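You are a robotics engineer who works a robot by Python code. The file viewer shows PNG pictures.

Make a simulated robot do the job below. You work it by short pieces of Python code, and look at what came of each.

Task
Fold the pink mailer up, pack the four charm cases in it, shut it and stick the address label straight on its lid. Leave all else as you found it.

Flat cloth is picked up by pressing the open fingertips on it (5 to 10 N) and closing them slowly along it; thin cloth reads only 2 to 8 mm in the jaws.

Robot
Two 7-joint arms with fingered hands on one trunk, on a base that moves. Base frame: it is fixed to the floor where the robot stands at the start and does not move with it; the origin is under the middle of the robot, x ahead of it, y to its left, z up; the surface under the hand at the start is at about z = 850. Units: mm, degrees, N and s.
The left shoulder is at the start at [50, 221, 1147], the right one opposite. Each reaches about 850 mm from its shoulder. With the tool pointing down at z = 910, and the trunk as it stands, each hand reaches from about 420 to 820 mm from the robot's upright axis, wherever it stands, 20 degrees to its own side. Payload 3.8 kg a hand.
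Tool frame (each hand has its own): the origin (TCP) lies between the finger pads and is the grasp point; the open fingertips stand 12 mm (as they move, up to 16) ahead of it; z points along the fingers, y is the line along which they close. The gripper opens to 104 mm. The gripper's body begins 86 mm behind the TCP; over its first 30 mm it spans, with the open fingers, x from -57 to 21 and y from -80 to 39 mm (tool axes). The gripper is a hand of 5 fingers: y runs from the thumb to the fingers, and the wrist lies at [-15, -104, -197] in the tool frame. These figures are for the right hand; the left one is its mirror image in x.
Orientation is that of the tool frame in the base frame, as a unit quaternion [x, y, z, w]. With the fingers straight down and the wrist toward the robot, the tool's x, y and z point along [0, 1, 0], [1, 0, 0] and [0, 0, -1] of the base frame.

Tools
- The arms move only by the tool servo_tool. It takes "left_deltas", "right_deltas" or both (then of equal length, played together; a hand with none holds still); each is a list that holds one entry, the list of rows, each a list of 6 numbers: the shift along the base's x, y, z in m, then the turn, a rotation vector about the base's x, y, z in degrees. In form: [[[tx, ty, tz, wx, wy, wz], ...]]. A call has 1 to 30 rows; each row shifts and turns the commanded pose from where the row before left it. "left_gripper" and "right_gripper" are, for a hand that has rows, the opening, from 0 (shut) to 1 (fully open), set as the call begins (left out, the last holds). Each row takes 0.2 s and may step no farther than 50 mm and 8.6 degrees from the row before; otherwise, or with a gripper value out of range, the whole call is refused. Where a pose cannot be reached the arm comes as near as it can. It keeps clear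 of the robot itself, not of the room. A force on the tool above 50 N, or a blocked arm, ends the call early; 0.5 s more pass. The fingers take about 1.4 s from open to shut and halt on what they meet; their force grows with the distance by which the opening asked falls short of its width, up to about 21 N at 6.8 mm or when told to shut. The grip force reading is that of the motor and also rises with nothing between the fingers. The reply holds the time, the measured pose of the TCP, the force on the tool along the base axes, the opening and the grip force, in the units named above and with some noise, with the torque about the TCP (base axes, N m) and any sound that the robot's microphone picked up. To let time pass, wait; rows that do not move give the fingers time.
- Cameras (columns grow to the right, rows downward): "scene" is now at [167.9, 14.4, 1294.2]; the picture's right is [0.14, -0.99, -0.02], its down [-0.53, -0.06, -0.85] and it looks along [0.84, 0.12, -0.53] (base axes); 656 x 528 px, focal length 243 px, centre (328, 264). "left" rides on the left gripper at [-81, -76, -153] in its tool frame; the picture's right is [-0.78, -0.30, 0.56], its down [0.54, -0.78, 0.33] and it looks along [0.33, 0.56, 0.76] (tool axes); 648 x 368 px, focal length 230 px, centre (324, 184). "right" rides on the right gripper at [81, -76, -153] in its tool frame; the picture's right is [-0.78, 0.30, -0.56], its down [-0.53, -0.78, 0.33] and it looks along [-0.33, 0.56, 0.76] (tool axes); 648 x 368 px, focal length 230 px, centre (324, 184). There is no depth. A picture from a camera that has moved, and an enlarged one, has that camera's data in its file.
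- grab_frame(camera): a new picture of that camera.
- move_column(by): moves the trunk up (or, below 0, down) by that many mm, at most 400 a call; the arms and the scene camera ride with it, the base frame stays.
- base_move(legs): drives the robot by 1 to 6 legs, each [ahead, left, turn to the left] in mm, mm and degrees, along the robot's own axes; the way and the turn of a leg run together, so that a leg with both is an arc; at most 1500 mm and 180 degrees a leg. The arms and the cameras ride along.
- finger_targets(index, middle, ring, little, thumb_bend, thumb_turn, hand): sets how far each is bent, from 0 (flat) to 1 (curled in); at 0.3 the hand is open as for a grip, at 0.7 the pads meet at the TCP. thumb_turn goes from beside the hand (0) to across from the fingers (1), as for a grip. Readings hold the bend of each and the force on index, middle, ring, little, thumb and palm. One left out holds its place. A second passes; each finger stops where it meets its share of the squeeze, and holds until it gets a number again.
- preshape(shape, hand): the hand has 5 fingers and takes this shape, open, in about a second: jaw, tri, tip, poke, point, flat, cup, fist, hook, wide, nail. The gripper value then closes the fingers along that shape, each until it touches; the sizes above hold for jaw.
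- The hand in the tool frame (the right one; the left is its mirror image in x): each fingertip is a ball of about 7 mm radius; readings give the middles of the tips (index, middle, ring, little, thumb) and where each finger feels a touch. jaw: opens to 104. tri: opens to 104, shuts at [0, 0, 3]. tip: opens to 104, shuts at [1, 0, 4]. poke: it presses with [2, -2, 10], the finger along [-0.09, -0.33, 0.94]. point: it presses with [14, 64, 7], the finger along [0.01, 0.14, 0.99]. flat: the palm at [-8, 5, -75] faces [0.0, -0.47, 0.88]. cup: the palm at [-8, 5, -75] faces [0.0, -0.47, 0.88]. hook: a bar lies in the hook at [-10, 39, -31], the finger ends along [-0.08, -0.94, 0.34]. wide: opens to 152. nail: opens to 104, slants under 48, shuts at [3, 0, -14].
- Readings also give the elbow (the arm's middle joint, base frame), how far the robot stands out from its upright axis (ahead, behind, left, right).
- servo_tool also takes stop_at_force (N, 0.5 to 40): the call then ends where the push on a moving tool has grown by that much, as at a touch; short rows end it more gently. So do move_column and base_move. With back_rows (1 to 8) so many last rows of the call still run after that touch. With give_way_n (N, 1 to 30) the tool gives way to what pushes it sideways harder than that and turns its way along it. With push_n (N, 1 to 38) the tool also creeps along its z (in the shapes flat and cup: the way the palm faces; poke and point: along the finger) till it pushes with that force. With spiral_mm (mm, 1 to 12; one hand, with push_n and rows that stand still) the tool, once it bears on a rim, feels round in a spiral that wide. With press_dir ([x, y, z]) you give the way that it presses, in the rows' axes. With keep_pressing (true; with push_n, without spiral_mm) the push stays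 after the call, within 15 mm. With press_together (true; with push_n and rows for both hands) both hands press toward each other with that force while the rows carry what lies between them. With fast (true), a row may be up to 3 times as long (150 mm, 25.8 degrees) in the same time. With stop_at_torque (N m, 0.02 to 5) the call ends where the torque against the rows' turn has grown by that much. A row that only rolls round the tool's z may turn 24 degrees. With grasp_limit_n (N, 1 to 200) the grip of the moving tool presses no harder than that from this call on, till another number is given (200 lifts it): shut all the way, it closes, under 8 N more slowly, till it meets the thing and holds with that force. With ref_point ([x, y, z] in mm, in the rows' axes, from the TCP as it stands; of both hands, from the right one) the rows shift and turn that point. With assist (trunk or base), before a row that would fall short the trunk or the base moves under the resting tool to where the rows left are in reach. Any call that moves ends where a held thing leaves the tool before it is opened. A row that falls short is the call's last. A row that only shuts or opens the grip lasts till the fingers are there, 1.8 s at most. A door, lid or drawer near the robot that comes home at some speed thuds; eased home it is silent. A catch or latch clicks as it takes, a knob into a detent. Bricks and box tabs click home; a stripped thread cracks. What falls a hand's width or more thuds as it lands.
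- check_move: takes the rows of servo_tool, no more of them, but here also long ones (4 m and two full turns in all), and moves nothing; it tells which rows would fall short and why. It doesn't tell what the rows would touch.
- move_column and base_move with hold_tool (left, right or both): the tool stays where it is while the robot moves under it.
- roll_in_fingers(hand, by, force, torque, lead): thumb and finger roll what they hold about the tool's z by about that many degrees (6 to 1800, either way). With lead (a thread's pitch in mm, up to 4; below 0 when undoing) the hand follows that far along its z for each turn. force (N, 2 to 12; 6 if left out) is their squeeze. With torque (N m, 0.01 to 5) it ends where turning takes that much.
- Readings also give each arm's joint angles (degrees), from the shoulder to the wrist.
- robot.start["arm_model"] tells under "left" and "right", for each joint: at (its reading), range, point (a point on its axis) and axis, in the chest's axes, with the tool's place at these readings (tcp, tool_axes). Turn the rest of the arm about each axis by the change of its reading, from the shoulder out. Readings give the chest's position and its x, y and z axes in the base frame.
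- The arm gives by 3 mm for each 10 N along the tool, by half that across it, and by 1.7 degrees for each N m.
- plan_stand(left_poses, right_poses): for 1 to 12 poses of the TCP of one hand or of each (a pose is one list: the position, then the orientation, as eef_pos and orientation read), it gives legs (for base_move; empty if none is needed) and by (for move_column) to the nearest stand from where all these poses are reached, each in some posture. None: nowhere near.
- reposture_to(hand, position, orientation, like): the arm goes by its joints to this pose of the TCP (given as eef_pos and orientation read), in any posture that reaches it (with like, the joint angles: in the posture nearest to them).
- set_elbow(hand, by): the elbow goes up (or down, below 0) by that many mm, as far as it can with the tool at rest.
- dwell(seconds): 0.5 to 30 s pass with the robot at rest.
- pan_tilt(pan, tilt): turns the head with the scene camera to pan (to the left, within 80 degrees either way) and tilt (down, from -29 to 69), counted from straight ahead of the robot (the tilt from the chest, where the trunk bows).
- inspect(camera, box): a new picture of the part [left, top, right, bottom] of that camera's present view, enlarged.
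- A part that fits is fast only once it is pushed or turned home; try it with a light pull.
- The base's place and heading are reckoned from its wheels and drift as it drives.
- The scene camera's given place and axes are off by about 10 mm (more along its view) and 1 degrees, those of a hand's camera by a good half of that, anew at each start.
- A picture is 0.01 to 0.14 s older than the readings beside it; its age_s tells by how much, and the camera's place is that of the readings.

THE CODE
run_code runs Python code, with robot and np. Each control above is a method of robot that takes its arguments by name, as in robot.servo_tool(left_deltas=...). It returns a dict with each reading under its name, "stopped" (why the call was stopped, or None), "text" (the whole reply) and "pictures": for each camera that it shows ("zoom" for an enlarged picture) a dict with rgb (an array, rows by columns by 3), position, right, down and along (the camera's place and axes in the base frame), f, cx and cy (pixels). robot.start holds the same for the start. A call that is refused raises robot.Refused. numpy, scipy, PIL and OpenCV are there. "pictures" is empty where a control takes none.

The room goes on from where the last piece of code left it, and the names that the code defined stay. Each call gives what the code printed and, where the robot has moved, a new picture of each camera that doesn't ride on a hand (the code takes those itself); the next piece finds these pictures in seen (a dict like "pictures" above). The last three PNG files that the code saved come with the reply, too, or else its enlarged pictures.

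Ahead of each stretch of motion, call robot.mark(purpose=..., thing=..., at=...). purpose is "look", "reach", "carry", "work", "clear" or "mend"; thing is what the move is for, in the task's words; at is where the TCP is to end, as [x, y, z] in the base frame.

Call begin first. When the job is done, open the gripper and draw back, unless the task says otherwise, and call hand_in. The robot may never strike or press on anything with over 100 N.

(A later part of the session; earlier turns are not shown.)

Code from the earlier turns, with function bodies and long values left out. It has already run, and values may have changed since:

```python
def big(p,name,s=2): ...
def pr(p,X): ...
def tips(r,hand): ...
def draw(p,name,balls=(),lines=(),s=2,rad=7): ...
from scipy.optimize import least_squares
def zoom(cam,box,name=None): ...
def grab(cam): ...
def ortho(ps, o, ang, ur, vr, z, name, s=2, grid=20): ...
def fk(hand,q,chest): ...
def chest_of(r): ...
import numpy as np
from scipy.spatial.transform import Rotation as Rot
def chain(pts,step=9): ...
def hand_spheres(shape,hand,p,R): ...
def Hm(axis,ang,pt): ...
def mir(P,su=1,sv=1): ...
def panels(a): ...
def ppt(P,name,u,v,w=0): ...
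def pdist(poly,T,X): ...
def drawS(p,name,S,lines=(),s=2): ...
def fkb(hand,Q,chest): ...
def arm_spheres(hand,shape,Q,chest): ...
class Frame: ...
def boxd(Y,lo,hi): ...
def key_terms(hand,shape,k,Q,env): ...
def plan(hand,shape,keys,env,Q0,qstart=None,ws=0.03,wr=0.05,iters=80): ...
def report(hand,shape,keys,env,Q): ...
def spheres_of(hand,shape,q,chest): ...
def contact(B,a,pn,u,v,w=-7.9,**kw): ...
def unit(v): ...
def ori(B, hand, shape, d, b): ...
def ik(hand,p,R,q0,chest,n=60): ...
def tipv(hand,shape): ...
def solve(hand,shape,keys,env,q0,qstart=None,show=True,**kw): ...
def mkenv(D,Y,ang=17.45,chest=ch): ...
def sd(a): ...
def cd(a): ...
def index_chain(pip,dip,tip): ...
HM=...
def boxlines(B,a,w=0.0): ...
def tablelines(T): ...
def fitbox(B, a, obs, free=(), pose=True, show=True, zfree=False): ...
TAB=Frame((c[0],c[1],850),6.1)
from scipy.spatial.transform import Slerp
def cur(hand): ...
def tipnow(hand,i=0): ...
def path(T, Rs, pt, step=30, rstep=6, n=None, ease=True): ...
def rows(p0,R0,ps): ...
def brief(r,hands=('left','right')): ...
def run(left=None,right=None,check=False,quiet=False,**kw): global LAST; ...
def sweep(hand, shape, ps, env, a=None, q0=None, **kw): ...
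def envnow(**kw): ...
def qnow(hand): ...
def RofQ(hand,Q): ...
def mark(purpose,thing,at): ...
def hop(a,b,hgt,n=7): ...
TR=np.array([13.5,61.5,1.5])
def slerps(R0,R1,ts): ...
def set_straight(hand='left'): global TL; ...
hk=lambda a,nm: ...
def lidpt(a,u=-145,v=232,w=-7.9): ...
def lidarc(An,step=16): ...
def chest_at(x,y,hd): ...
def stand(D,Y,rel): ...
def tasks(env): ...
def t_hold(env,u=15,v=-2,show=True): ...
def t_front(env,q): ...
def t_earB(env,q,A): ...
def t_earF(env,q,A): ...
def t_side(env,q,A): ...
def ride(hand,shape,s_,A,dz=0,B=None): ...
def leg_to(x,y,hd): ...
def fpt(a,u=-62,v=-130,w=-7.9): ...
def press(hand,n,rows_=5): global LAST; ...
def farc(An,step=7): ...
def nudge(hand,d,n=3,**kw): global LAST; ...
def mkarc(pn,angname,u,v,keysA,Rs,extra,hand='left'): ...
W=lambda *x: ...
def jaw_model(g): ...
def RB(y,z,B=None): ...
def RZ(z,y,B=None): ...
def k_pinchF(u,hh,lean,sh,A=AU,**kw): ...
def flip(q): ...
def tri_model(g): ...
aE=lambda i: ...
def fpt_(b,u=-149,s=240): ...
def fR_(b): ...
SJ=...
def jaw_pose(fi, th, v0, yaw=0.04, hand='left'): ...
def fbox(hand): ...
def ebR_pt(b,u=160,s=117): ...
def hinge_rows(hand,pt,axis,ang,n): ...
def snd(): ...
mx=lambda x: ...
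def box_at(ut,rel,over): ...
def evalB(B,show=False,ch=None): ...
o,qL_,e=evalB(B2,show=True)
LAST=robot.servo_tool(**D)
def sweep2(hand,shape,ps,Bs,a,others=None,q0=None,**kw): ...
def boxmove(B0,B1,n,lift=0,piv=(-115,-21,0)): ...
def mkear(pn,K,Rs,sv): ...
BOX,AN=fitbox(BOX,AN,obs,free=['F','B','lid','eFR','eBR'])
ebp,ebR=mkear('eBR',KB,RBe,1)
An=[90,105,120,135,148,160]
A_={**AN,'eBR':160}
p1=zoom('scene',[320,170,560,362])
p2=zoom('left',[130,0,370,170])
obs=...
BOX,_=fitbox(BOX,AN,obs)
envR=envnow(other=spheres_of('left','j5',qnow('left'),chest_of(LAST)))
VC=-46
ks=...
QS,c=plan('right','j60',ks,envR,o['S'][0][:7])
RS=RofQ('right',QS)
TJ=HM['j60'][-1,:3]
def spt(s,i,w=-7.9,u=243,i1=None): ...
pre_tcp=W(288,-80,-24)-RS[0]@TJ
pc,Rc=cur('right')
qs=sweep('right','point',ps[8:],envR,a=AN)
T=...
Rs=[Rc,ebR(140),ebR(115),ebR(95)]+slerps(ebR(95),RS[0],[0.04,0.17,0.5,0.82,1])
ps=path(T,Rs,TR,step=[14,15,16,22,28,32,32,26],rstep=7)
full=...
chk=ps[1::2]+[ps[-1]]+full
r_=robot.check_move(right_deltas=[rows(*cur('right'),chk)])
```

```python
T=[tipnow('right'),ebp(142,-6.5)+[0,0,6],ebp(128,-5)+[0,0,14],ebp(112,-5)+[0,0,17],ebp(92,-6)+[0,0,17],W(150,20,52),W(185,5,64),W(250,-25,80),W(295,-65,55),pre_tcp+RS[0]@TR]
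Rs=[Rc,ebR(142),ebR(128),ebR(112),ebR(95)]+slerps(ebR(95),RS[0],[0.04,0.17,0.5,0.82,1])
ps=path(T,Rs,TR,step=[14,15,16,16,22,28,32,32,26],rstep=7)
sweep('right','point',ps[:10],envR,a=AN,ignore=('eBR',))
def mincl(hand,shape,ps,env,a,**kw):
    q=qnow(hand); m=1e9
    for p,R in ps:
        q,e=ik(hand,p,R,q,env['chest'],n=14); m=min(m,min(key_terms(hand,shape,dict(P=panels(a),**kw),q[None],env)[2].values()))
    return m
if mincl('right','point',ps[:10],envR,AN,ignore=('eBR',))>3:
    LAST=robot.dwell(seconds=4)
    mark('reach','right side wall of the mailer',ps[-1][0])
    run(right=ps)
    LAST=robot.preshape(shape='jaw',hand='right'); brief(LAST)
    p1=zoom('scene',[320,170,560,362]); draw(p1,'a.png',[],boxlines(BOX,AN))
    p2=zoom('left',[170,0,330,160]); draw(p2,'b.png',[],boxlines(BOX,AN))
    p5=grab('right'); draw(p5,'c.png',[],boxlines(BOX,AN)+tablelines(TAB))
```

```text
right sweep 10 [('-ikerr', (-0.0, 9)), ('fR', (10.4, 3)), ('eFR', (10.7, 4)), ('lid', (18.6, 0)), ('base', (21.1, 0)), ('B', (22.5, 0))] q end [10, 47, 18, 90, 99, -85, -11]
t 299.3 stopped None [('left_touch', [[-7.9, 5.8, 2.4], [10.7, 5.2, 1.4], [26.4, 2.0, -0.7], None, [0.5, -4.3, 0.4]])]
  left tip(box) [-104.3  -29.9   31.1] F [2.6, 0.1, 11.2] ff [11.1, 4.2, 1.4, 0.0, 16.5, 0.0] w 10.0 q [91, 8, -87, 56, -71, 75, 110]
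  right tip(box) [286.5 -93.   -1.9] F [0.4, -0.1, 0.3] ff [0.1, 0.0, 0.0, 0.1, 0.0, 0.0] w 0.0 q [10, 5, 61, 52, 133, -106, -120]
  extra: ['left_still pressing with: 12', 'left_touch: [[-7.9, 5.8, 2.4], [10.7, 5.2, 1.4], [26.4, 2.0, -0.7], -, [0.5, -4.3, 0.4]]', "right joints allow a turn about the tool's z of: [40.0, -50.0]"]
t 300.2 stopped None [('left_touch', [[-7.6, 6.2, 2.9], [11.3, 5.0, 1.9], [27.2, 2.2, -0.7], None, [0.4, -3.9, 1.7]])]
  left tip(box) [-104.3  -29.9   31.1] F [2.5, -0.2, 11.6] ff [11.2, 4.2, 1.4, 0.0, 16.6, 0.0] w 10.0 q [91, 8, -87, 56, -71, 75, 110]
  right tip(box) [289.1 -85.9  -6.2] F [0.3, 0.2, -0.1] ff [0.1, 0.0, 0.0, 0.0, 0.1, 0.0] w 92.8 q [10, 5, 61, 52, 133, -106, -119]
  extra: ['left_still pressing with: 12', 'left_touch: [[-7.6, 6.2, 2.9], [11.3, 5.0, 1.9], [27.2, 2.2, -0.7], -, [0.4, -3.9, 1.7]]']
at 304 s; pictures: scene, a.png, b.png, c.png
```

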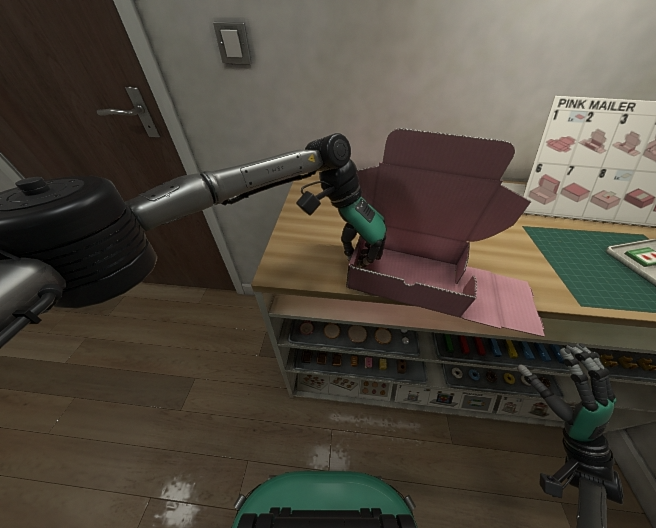

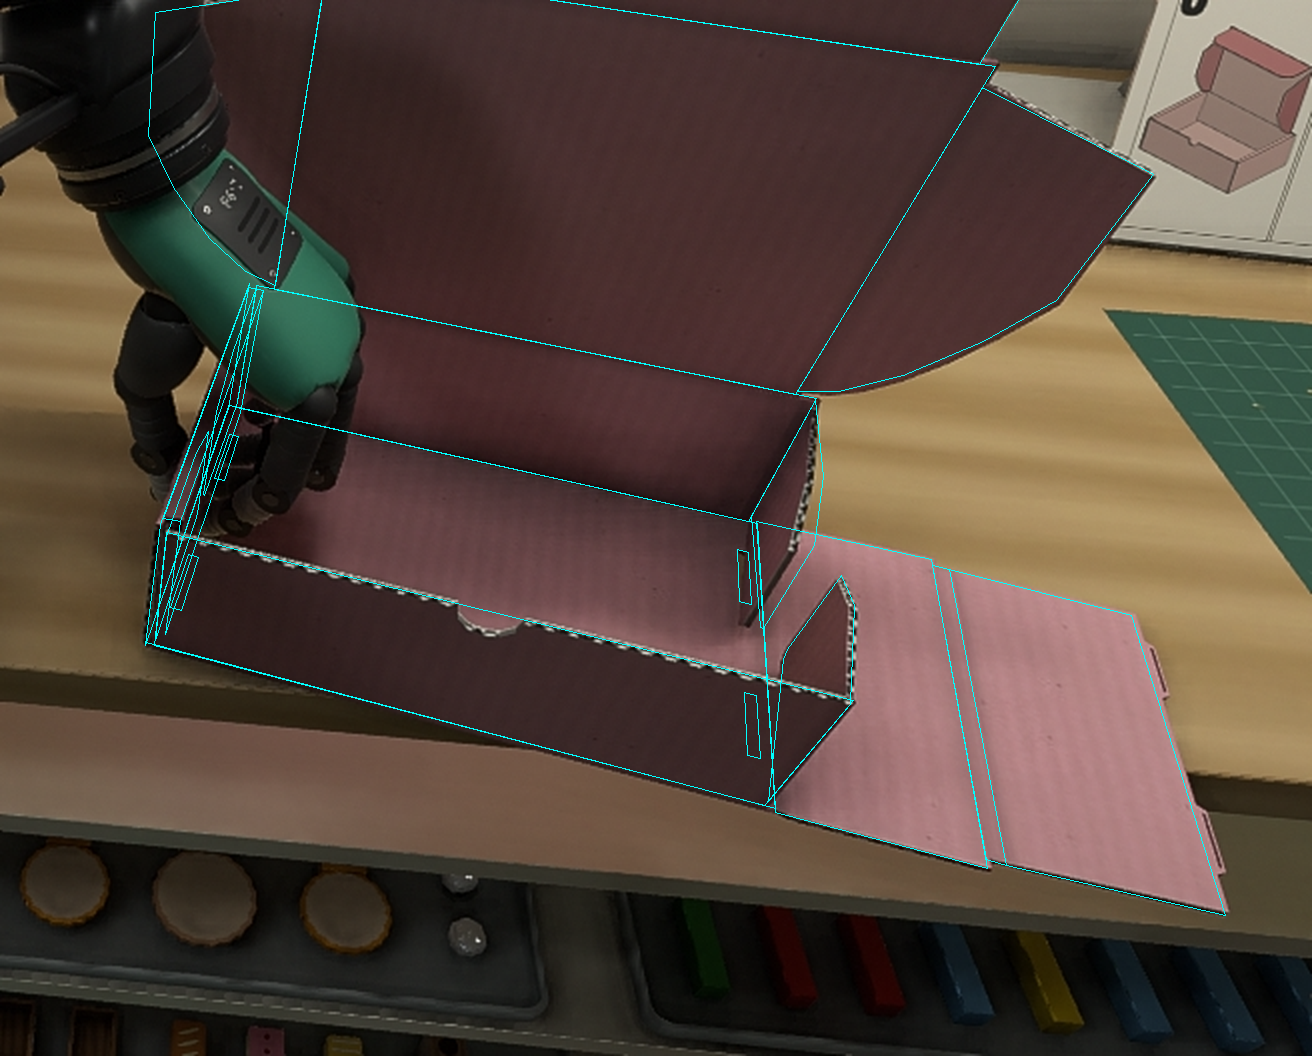

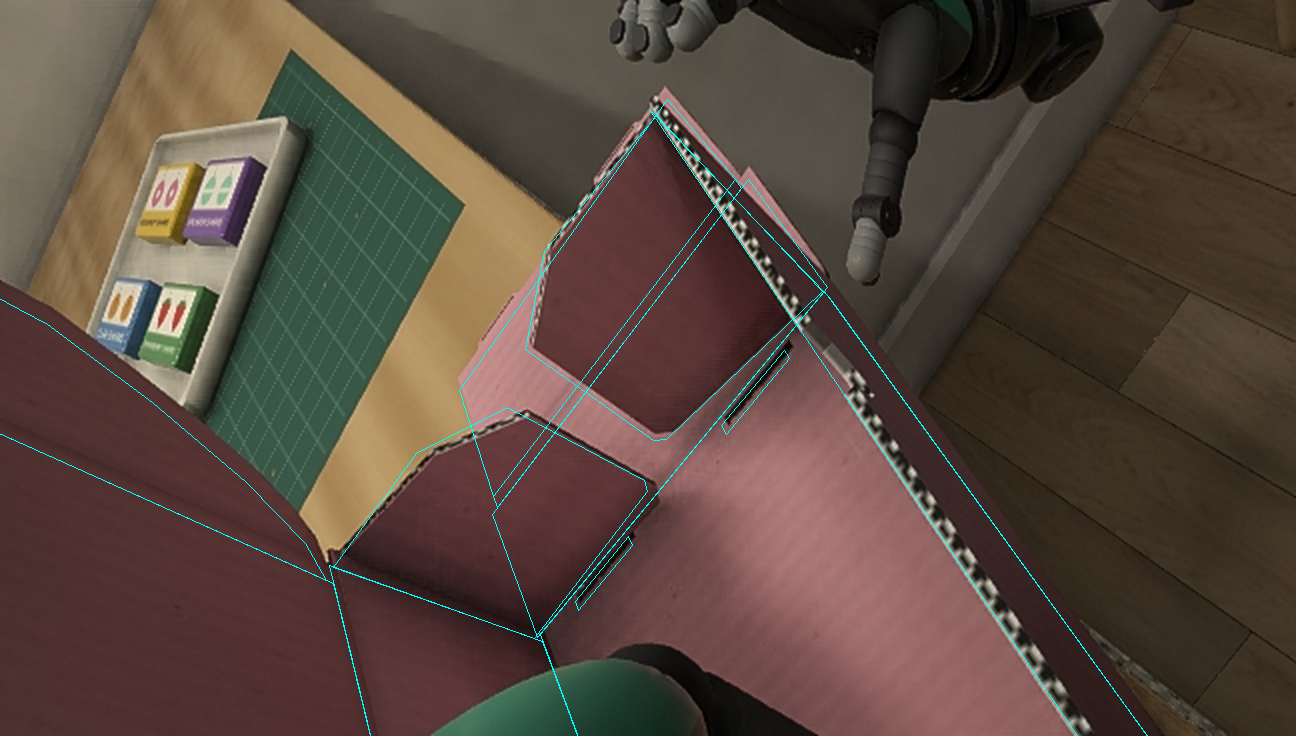

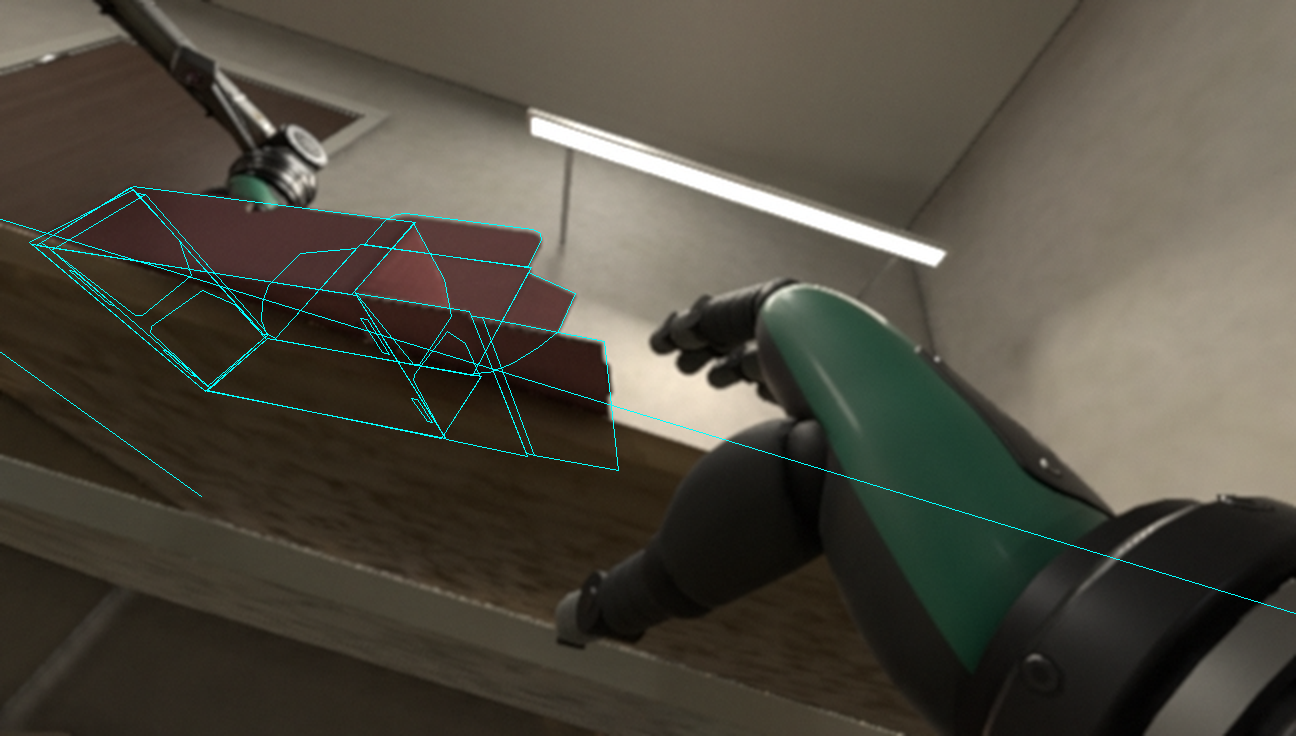

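```python
import inspect as _i
ps_=grab('scene'); pr_=grab('right')
draw(ps_,'a.png',balls=list(tips(LAST,'right')),lines=boxlines(BOX,AN))
draw(pr_,'b.png',balls=list(tips(LAST,'right')),lines=boxlines(BOX,AN))
z=zoom('scene',[200,200,520,460]); draw(z,'c.png',lines=boxlines(BOX,AN),s=1.5)
brief(LAST)
```

```text
t 300.2 stopped None [('left_touch', [[-7.6, 6.2, 2.9], [11.3, 5.0, 1.9], [27.2, 2.2, -0.7], None, [0.4, -3.9, 1.7]])]
  left tip(box) [-104.3  -29.9   31.1] F [2.5, -0.2, 11.6] ff [11.2, 4.2, 1.4, 0.0, 16.6, 0.0] w 10.0 q [91, 8, -87, 56, -71, 75, 110]
  right tip(box) [289.1 -85.9  -6.2] F [0.3, 0.2, -0.1] ff [0.1, 0.0, 0.0, 0.0, 0.1, 0.0] w 92.8 q [10, 5, 61, 52, 133, -106, -119]
  extra: ['left_still pressing with: 12', 'left_touch: [[-7.6, 6.2, 2.9], [11.3, 5.0, 1.9], [27.2, 2.2, -0.7], -, [0.4, -3.9, 1.7]]']
at 308 s; pictures: a.png, b.png, c.png
```

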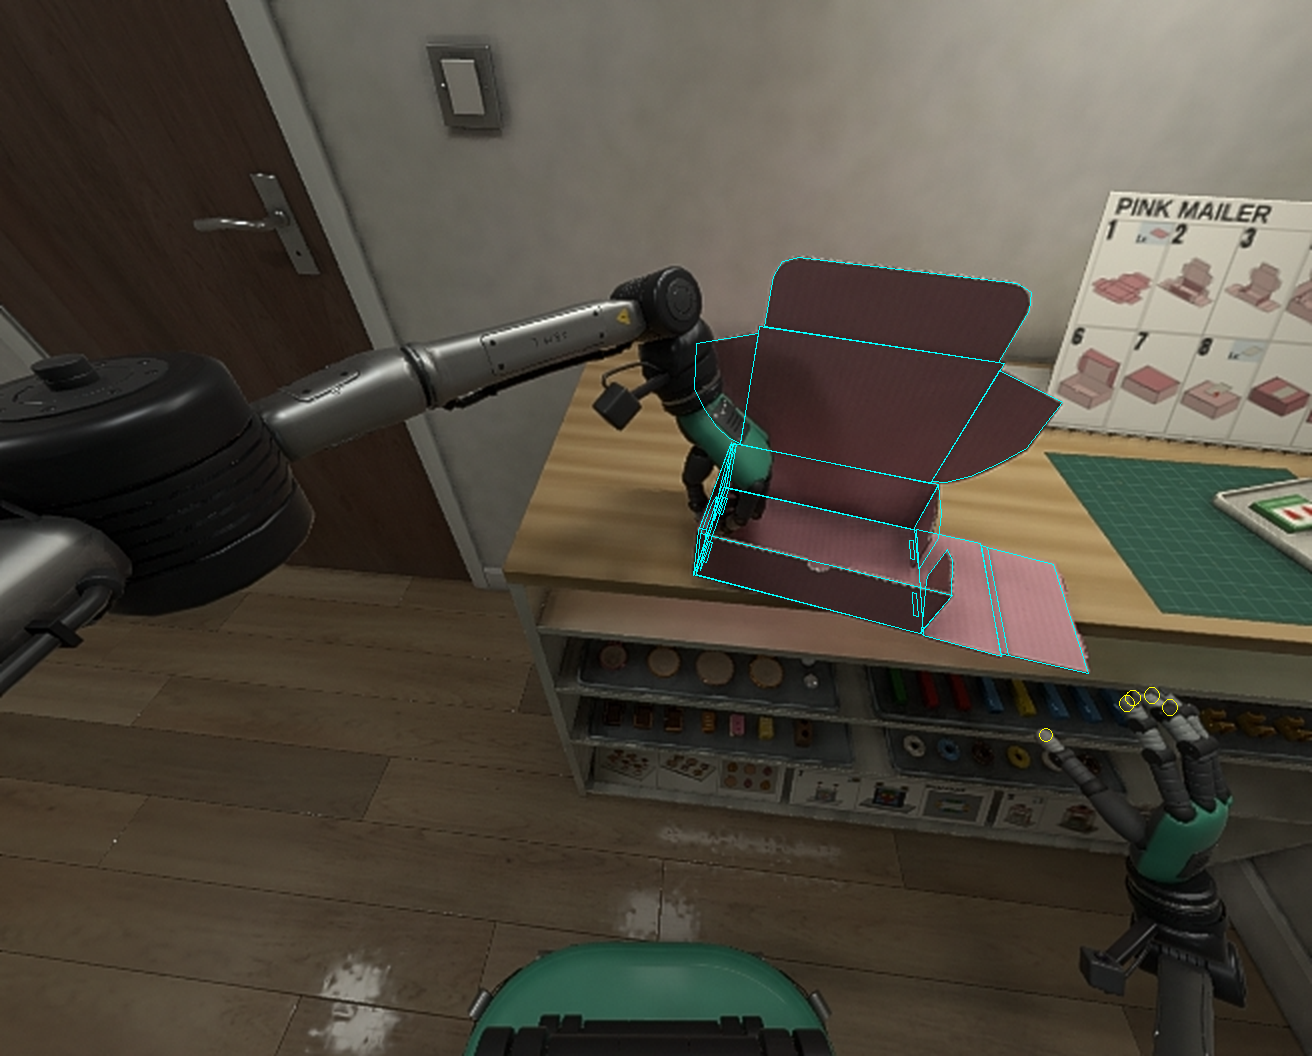

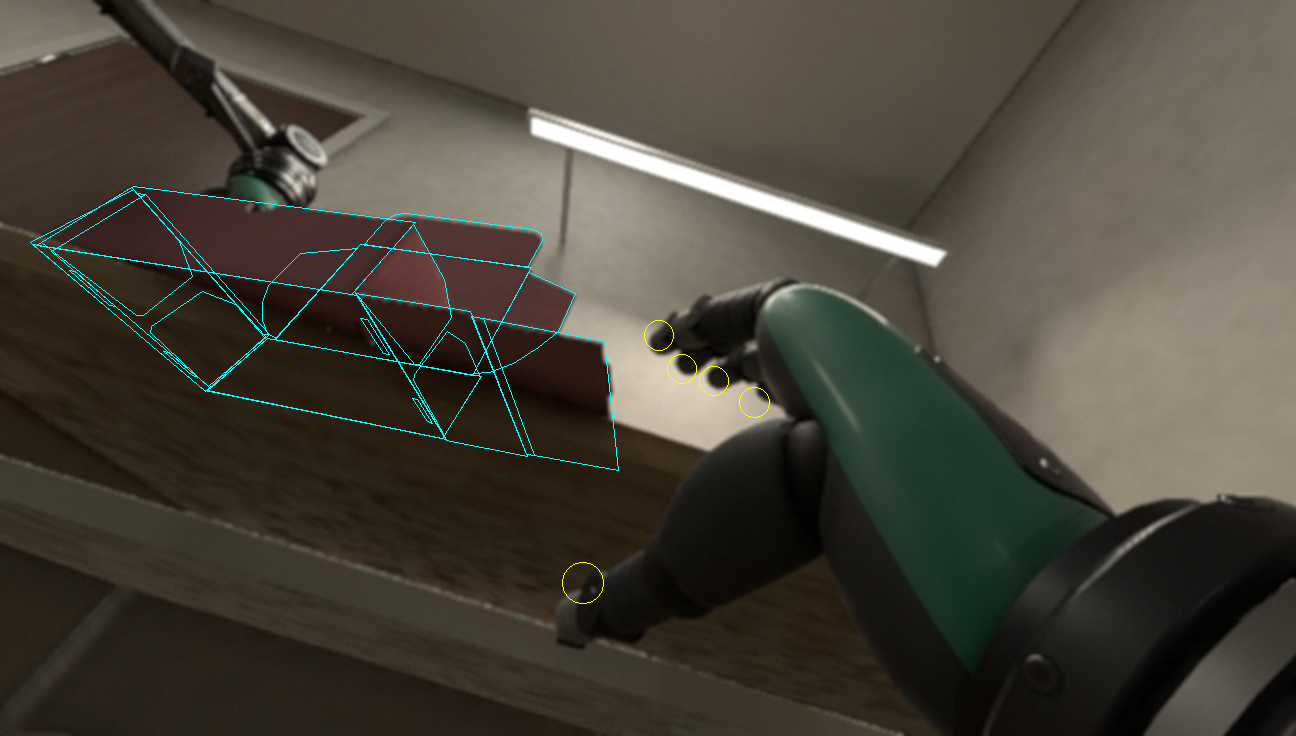

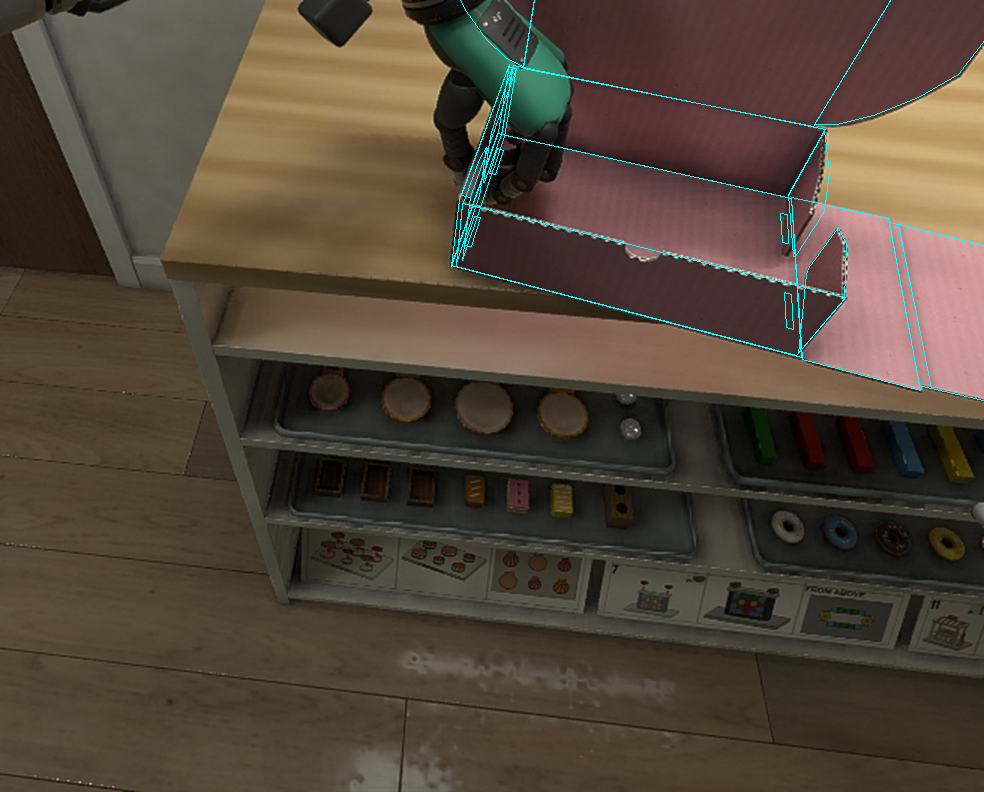

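```python
print(BOX.l(spt(0,0,-17)), TAB.l(spt(0,0,-17)), [np.round(BOX.l(spt(s,i)),1) for s,i,_ in SJ])
pc,Rc=cur('right'); t0=pc+Rc@TJ
print('t0',BOX.l(t0),TAB.l(t0))
T=[t0,W(275,-76,-20),spt(0,0,-19),spt(0,0,-12)]
Rs=[Rc,RS[0],RS[0],RS[0]]
p1=path(T,Rs,TJ,step=14)
print(len(p1))
envR=envnow(other=spheres_of('left','j0',qnow('left'),chest_of(LAST)))
sweep('right','j60',p1,envR,a=AN)
sweep('right','j100',p1[:2],envR,a=AN)
for p,R in p1: print(np.round(BOX.l(p+R@TJ),1))
```

```text
[243. -46. -17.] [557.7 -27.6 -16.1] [array([243. , -46. ,  -7.9]), array([234.4, -46. ,  46.5]), array([195.3, -46. ,  99.5]), array([123.9, -46. , 127. ]), array([ 79.2, -46. , 116. ]), array([ 58. , -46. ,  80.3]), array([ 60.5, -46. ,  58.1])]
t0 [286.2 -79.8 -25.2] [593.1 -69.6 -24.3]
7
right sweep 7 [('-ikerr', (-0.0, 6)), ('iR', (4.1, 6)), ('table', (8.6, 5)), ('tR', (45.0, 6)), ('sR', (51.4, 6)), ('chest', (92.3, 0))] q end [3, 9, 36, 58, 154, -92, -130]
right sweep 2 [('-ikerr', (-0.0, 1)), ('iR', (14.1, 1)), ('table', (49.4, 1)), ('tR', (78.8, 1)), ('sR', (85.0, 1)), ('chest', (92.3, 0))] q end [4, 7, 48, 56, 146, -99, -124]
[281.6 -78.6 -22.5]
[273.5 -75.1 -19.9]
[262.8 -66.8 -19.6]
[252.3 -56.3 -19.5]
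[244.8 -48.1 -19.3]
[243.  -46.  -18.1]
[243. -46. -12.]
at 308 s; pictures: none, as the robot has not moved
```

```python
def Rat(s,i):
    ks=[0,25,55,90,90+45,90+90,90+115]; x=min(s,90)+i
    return Slerp(ks,Rot.from_matrix(np.array(RS)))(np.clip(x,0,ks[-1])).as_matrix()
SS=[6,14,25,40,55,70,82]
T=[t0,W(275,-76,-20),spt(0,0,-19)]+[spt(s,0) for s in SS]
Rs=[Rc,RS[0],RS[0]]+[Rat(s,0) for s in SS]
p1=path(T,Rs,TJ,step=[14,14,9]+[14]*(len(SS)-1),rstep=5)
print(len(p1))
run(right=p1,check=True)
mark('work','right side wall of the pink mailer',p1[-1][0])
run(right=p1,right_gripper=0.6)
print(fbox('right'),fbox('left'))
pr_=grab('right'); 
z=zoom('scene',[320,180,520,340]); draw(z,'c.png',balls=list(tips(LAST,'right')),lines=boxlines(BOX,{**AN,'sR':82}),s=1.5)
draw(pr_,'b.png',balls=list(tips(LAST,'right')),lines=boxlines(BOX,{**AN,'sR':82}))
```

```text
21
rows 21 max step {'right': (np.float64(17.0), np.float64(2.5))}
['every row is in reach']
t 314.8 stopped None [('left_touch', [[-6.7, 6.2, 4.2], [10.2, 4.0, 1.8], [27.2, 2.0, -1.6], None, [-0.8, -5.3, 0.9]]), ('right_touch', [[9.9, 41.1, 11.6], None, None, None, None])]
  left tip(box) [-106.3  -29.3   30.4] F [1.1, 2.2, 10.4] ff [10.7, 3.8, 1.1, 0.0, 16.9, 0.1] w 9.6 q [91, 8, -87, 56, -71, 75, 110]
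  right tip(box) [146.9 -46.6 126.5] F [0.2, -1.0, 0.0] ff [1.0, 0.0, 0.0, 0.0, 0.1, 0.0] w 61.2 q [1, 12, 33, 94, 133, -79, -92]
  extra: ['left_still pressing with: 12', 'left_touch: [[-6.7, 6.2, 4.2], [10.2, 4.0, 1.8], [27.2, 2.0, -1.6], -, [-0.8, -5.3, 0.9]]', 'right_touch: [[9.9, 41.1, 11.6], -, -, -, -]', "right joints allow a turn about the tool's z of: [110.0, -110.0]"]
[1.  0.3 0. ] [-2.3  0.9 10.4]
at 315 s; pictures: scene, c.png, b.png
```

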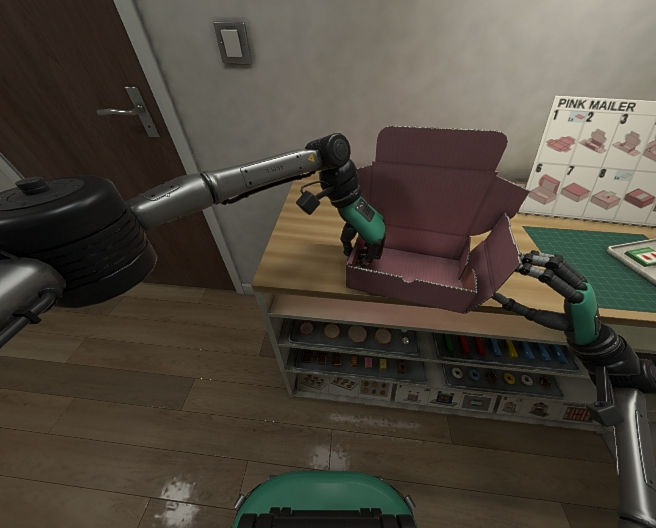

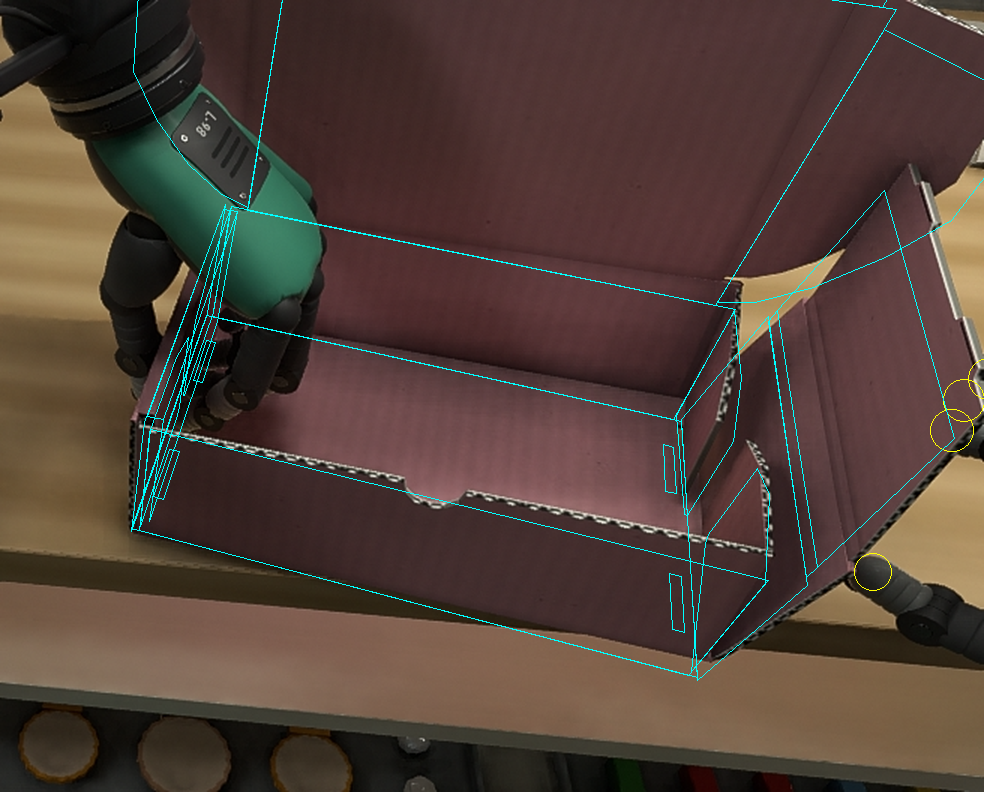

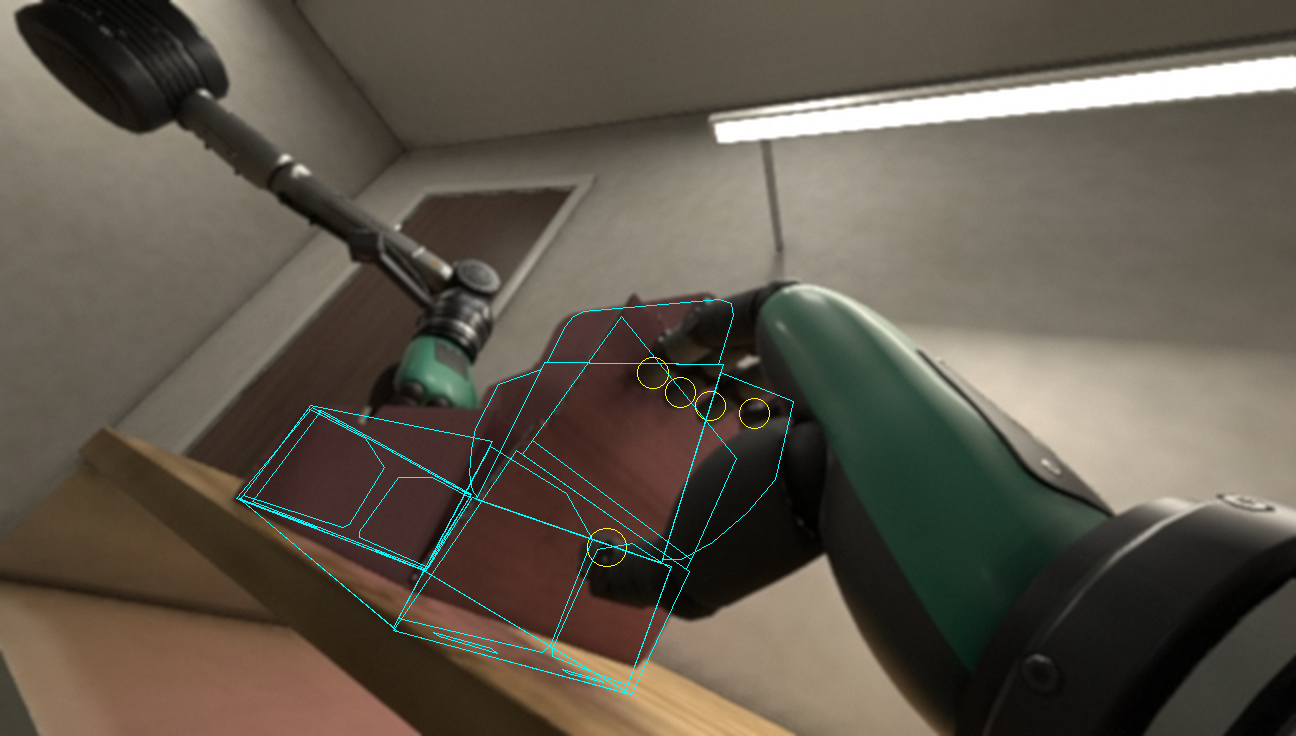

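```python
z1=zoom('scene',[335,215,535,325]); big(z1,'a.png'); print(z1['rgb'].shape)
pl_=grab('left'); draw(pl_,'b.png',lines=boxlines(BOX,{**AN,'sR':72}))
P=panels(AN)
for k,(poly,T) in P.items(): print(k,np.round(poly,1).tolist())
```

```text
(528, 656, 3)
base [[-116.0, -74.0], [116.0, -74.0], [116.0, 74.0], [-116.0, 74.0]]
F [[-112.5, -143.0], [112.5, -143.0], [112.5, -74.0], [-112.5, -74.0]]
B [[-112.5, 74.0], [112.5, 74.0], [112.5, 142.0], [-112.5, 142.0]]
lid [[-104.5, 142.0], [104.5, 142.0], [104.5, 287.5], [-104.5, 287.5]]
tuck [[-100.0, 287.5], [100.0, 287.5], [100.0, 333.0], [94.0, 346.0], [82.0, 351.0], [-82.0, 351.0], [-94.0, 346.0], [-100.0, 333.0]]
eFR [[112.5, -77.0], [179.0, -77.0], [182.0, -80.0], [182.0, -126.0], [157.0, -139.0], [112.5, -141.0]]
eBR [[112.5, 77.0], [179.0, 77.0], [182.0, 80.0], [182.0, 126.0], [157.0, 139.0], [112.5, 141.0]]
fR [[104.5, 144.0], [118.0, 148.0], [135.0, 162.0], [152.0, 184.0], [164.0, 207.0], [164.0, 260.0], [104.5, 280.0]]
sR [[116.0, -75.5], [185.0, -75.5], [185.0, 75.5], [116.0, 75.5]]
tR [[185.0, -72.0], [191.5, -72.0], [191.5, 72.0], [185.0, 72.0]]
iR [[191.5, -72.0], [259.0, -69.0], [259.0, 69.0], [191.5, 72.0]]
eFL [[-112.5, -77.0], [-179.0, -77.0], [-182.0, -80.0], [-182.0, -126.0], [-157.0, -139.0], [-112.5, -141.0]]
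eBL [[-112.5, 77.0], [-179.0, 77.0], [-182.0, 80.0], [-182.0, 126.0], [-157.0, 139.0], [-112.5, 141.0]]
fL [[-104.5, 144.0], [-118.0, 148.0], [-135.0, 162.0], [-152.0, 184.0], [-164.0, 207.0], [-164.0, 260.0], [-104.5, 280.0]]
sL [[-116.0, -75.5], [-185.0, -75.5], [-185.0, 75.5], [-116.0, 75.5]]
tL [[-185.0, -72.0], [-191.5, -72.0], [-191.5, 72.0], [-185.0, 72.0]]
iL [[-191.5, -72.0], [-259.0, -69.0], [-259.0, 69.0], [-191.5, 72.0]]
at 315 s; pictures: a.png, b.png
```

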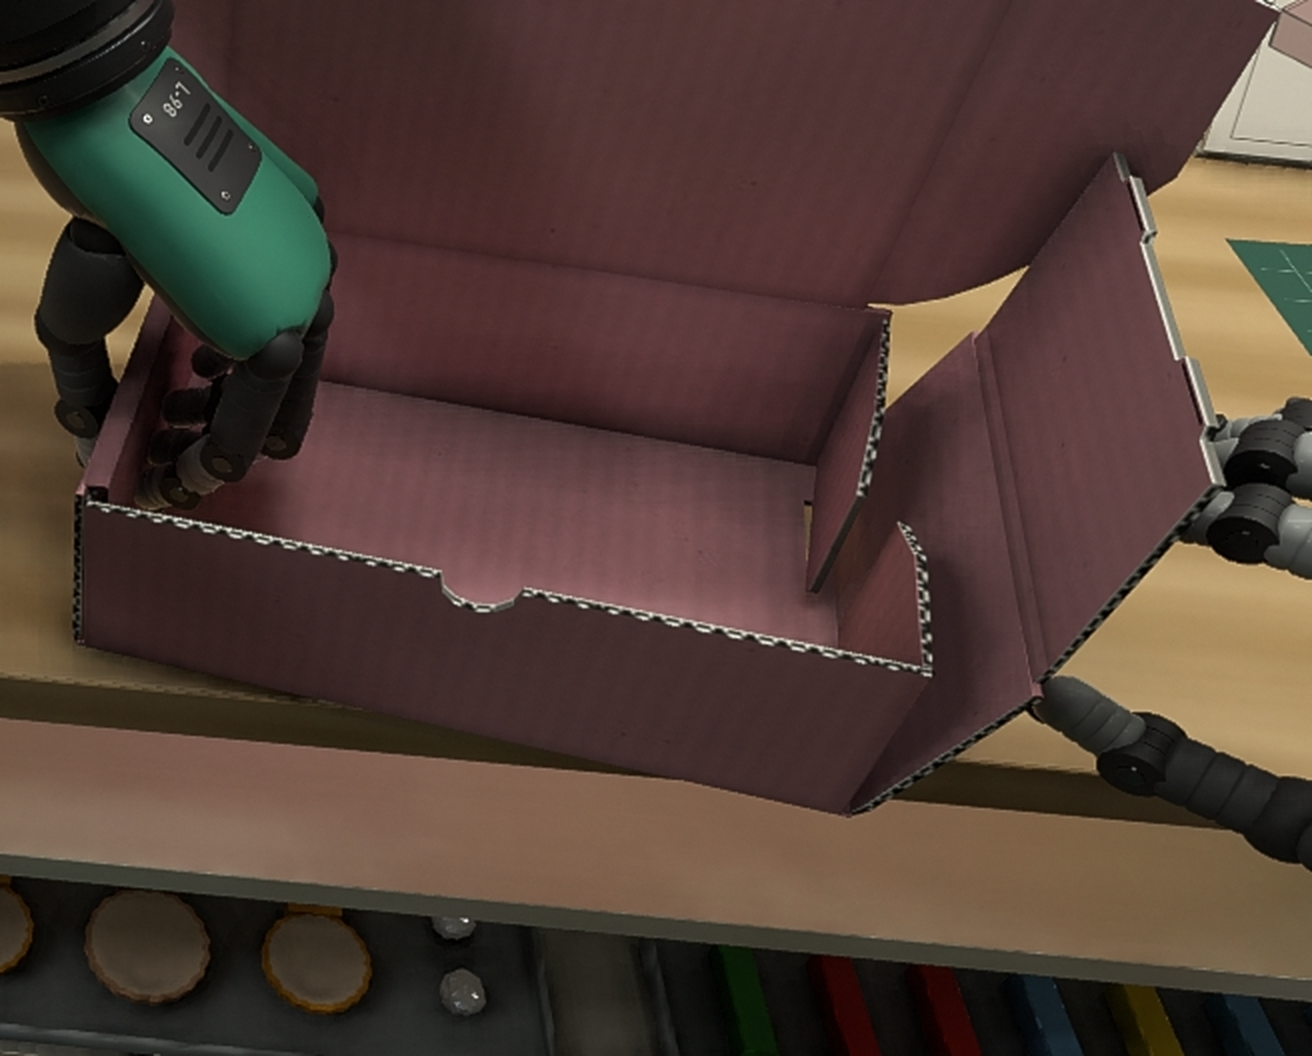

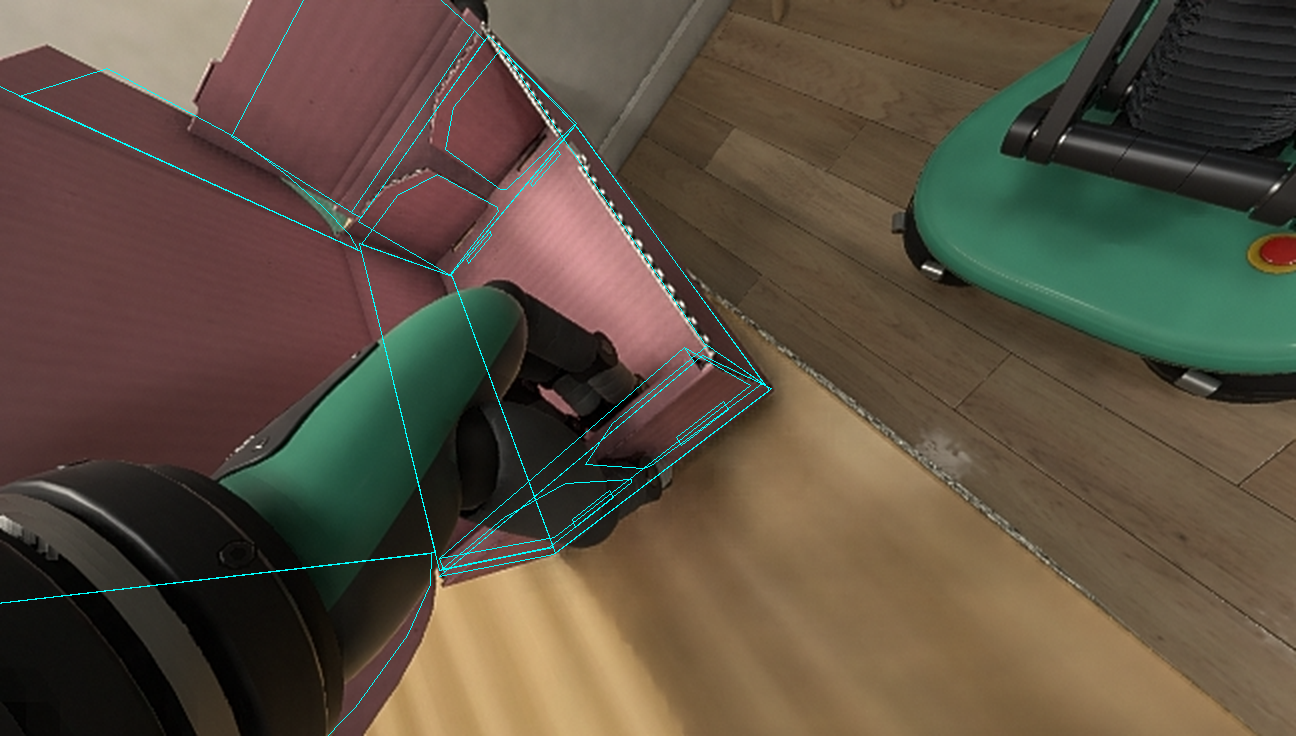

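```python
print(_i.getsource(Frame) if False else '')
class F6:
    def __init__(s,o,R): s.o=np.array(o,float); s.R=np.array(R,float); s.ang=float(np.degrees(np.arctan2(s.R[1,1],s.R[0,1])))
    def w(s,x): return np.array(x,float)@s.R.T+s.o
    def l(s,x): return (np.array(x,float)-s.o)@s.R
def fit6(B,a,obs,free=(),wt=0.02):
    free=list(free)
    def un(x):
        return F6(B.o+B.R@x[:3],B.R@Rot.from_rotvec(np.radians(x[3:6])).as_matrix()),{**a,**dict(zip(free,x[6:]))}
    def res(x):
        Bn,an=un(x);P=panels(an);r=[]
        for p,px,py,pn,u,v,w in obs:
            X=Bn.w(ppt(P,pn,u,v,w)); r+=list((pr(p,X)-[px/2,py/2])*((X-p['position'])@p['along'])/p['f'])
        low=min(Bn.w([(s*116,t*74,0) for s in (1,-1) for t in (1,-1)])[:,2])-850.9
        return np.r_[r,x[:6]*wt,low*1.0,(x[6:]-x0[6:])*0.003]
    x0=np.r_[np.zeros(6),[a.get(k,0) for k in free]].astype(float); s=least_squares(res,x0,loss='soft_l1'); Bn,an=un(s.x)
    print('shift',np.round(s.x[:3],1),'rot(u,v,w)',np.round(s.x[3:6],2),{k:round(float(an[k]),1) for k in free},'res',np.round(np.linalg.norm(s.fun[:2*len(obs)].reshape(-1,2),axis=1),1))
    return Bn,an
obs=[(z1,88,503,'F',-112.5,-143,0),(z1,929,670,'F',112.5,-143,0),(z1,80,643,'base',-116,-75,0),(z1,850,814,'base',116,-75,0),(z1,888,312,'B',112.5,142,0),(z1,816,465,'base',112,73,.85),
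(z1,1035,697,'sR',185,-75.5,0),(z1,973,333,'sR',185,75.5,0),(z1,1117,153,'iR',259,69,0),(z1,1218,486,'iR',259,-69,0),(z1,815,590,'eBR',182,78,0),(z1,901,523,'eFR',182,-126,0),
(pl_,711,354,'F',-112.5,-143,0),(pl_,484,27,'F',112.5,-143,0),(pl_,770,389,'base',-116,-75,0),(pl_,190,129,'iR',259,69,0),(pl_,443,586,'sL',-185,75.5,0),(pl_,339,233,'B',112.5,142,0)]
B6,A6=fit6(BOX,{**AN,'sR':75,'iR':0,'i1R':0},obs,free=['sR','iR','F','B','eBR','eFR'])
draw(z1,'a.png',lines=boxlines(B6,A6))
```

```text
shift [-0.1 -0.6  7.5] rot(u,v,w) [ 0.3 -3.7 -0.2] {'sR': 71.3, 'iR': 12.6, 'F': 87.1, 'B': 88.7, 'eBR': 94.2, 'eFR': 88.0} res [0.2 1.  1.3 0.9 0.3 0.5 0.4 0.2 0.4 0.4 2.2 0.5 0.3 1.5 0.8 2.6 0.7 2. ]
at 315 s; pictures: a.png
```

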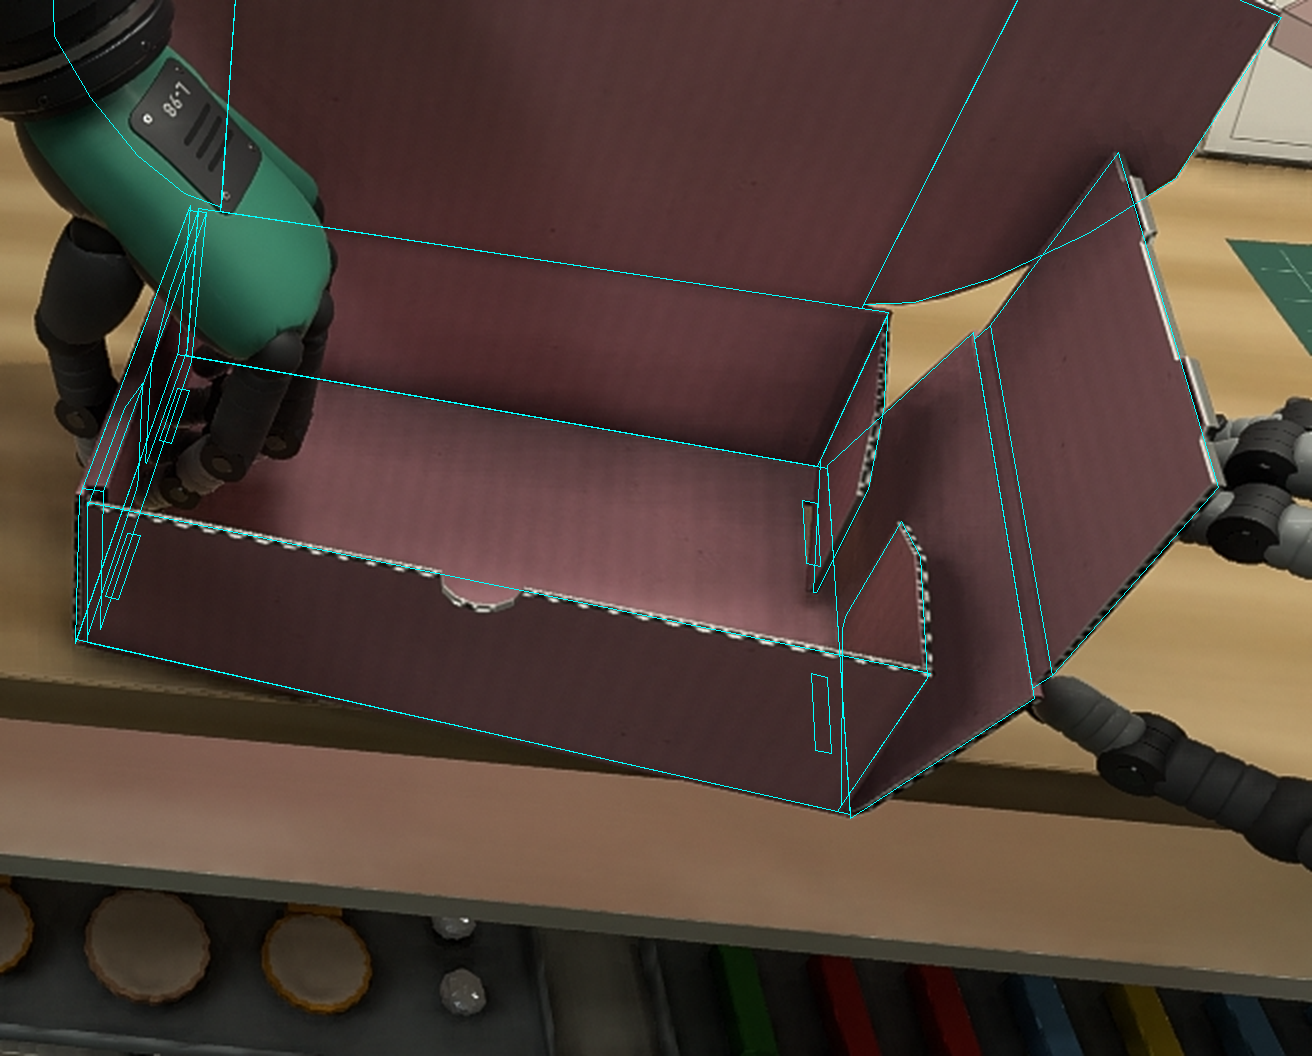

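```python
AN.update(F=87,B=88.5,eBR=94,eFR=88)
BOX=Frame((B6.o[0]+0.2,B6.o[1],850.9),BOX.ang-0.2)
def BT(t):
    Rr=Rot.from_rotvec(np.radians(-t)*BOX.R[:,1]).as_matrix(); pv=BOX.w((-116,0,0)); return F6(pv+Rr@(BOX.o-pv),Rr@BOX.R)
def spt6(s,i,t,w=-7.9,u=243): return BT(t).w(ppt(panels({**AN,'sR':s,'iR':i,'i1R':i*0.38}),'iR',u,VC,w))
pc,Rc=cur('right'); t0=pc+Rc@TJ
print(BOX.l(t0), BOX.l(spt6(71.3,12.6,3.7)))
K=[(82,15,4),(90.5,22,4),(90.5,40,4),(90.5,60,3.5),(90.5,80,2.5),(90.5,100,1)]
T=[t0]+[spt6(*k) for k in K]; Rs=[Rc]+[Rat(k[0],k[1]) for k in K]
print([np.round(BOX.l(t)).tolist() for t in T])
p2=path(T,Rs,TJ,step=8,rstep=4)
sweep('right','j60',p2[-4:],envR,a={**AN,'sR':90.5,'iR':100,'i1R':38})
run(right=p2,check=True)
mark('work','right side wall of the pink mailer',p2[-1][0])
run(right=p2,stop_at_force=7)
print(fbox('right'),fbox('left'))
z1=zoom('scene',[335,215,535,325]); pl_=grab('left'); A1={**AN,'sR':90.5,'iR':100,'i1R':38}
draw(z1,'a.png',balls=list(tips(LAST,'right')),lines=boxlines(BOX,A1)); draw(pl_,'b.png',balls=list(tips(LAST,'right')),lines=boxlines(BOX,A1))
```

```text
[143.8 -44.  125.9] [144.6 -46.  139.1]
[[144.0, -44.0, 126.0], [118.0, -46.0, 144.0], [93.0, -46.0, 141.0], [77.0, -46.0, 133.0], [65.0, -46.0, 118.0], [58.0, -46.0, 99.0], [58.0, -46.0, 76.0]]
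right sweep 4 [('-ikerr', (-0.0, 3)), ('iR', (3.3, 3)), ('sR', (6.1, 0)), ('tR', (6.8, 0)), ('eFR', (7.9, 0)), ('F', (23.9, 3))] q end [14, 49, 6, 111, 94, -77, -52]
rows 22 max step {'right': (np.float64(7.7), np.float64(3.9))}
['every row is in reach']
t 320.2 stopped None [('left_touch', [[-6.7, 6.8, 4.1], [10.0, 4.9, 1.3], [27.1, 3.6, -0.8], None, [-0.2, -4.4, 1.2]]), ('right_touch', [[9.8, 40.4, 12.3], None, None, None, None])]
  left tip(box) [-104.5  -30.1   31.3] F [1.9, -1.0, 11.3] ff [10.9, 4.0, 1.6, 0.0, 16.4, 0.0] w 9.5 q [91, 8, -87, 56, -71, 75, 110]
  right tip(box) [ 59.4 -47.3  79.4] F [-1.1, 0.5, 2.5] ff [1.7, 0.0, 0.0, 0.0, 0.0, 0.1] w 60.8 q [14, 52, 4, 111, 96, -74, -52]
  extra: ['left_still pressing with: 12', 'left_touch: [[-6.7, 6.8, 4.1], [10.0, 4.9, 1.3], [27.1, 3.6, -0.8], -, [-0.2, -4.4, 1.2]]', 'right_touch: [[9.8, 40.4, 12.3], -, -, -, -]', "right joints allow a turn about the tool's z of: [190.0, -150.0]"]
[-0.4 -1.1  2.5] [ 0.8  2.  11.3]
at 320 s; pictures: scene, a.png, b.png
```

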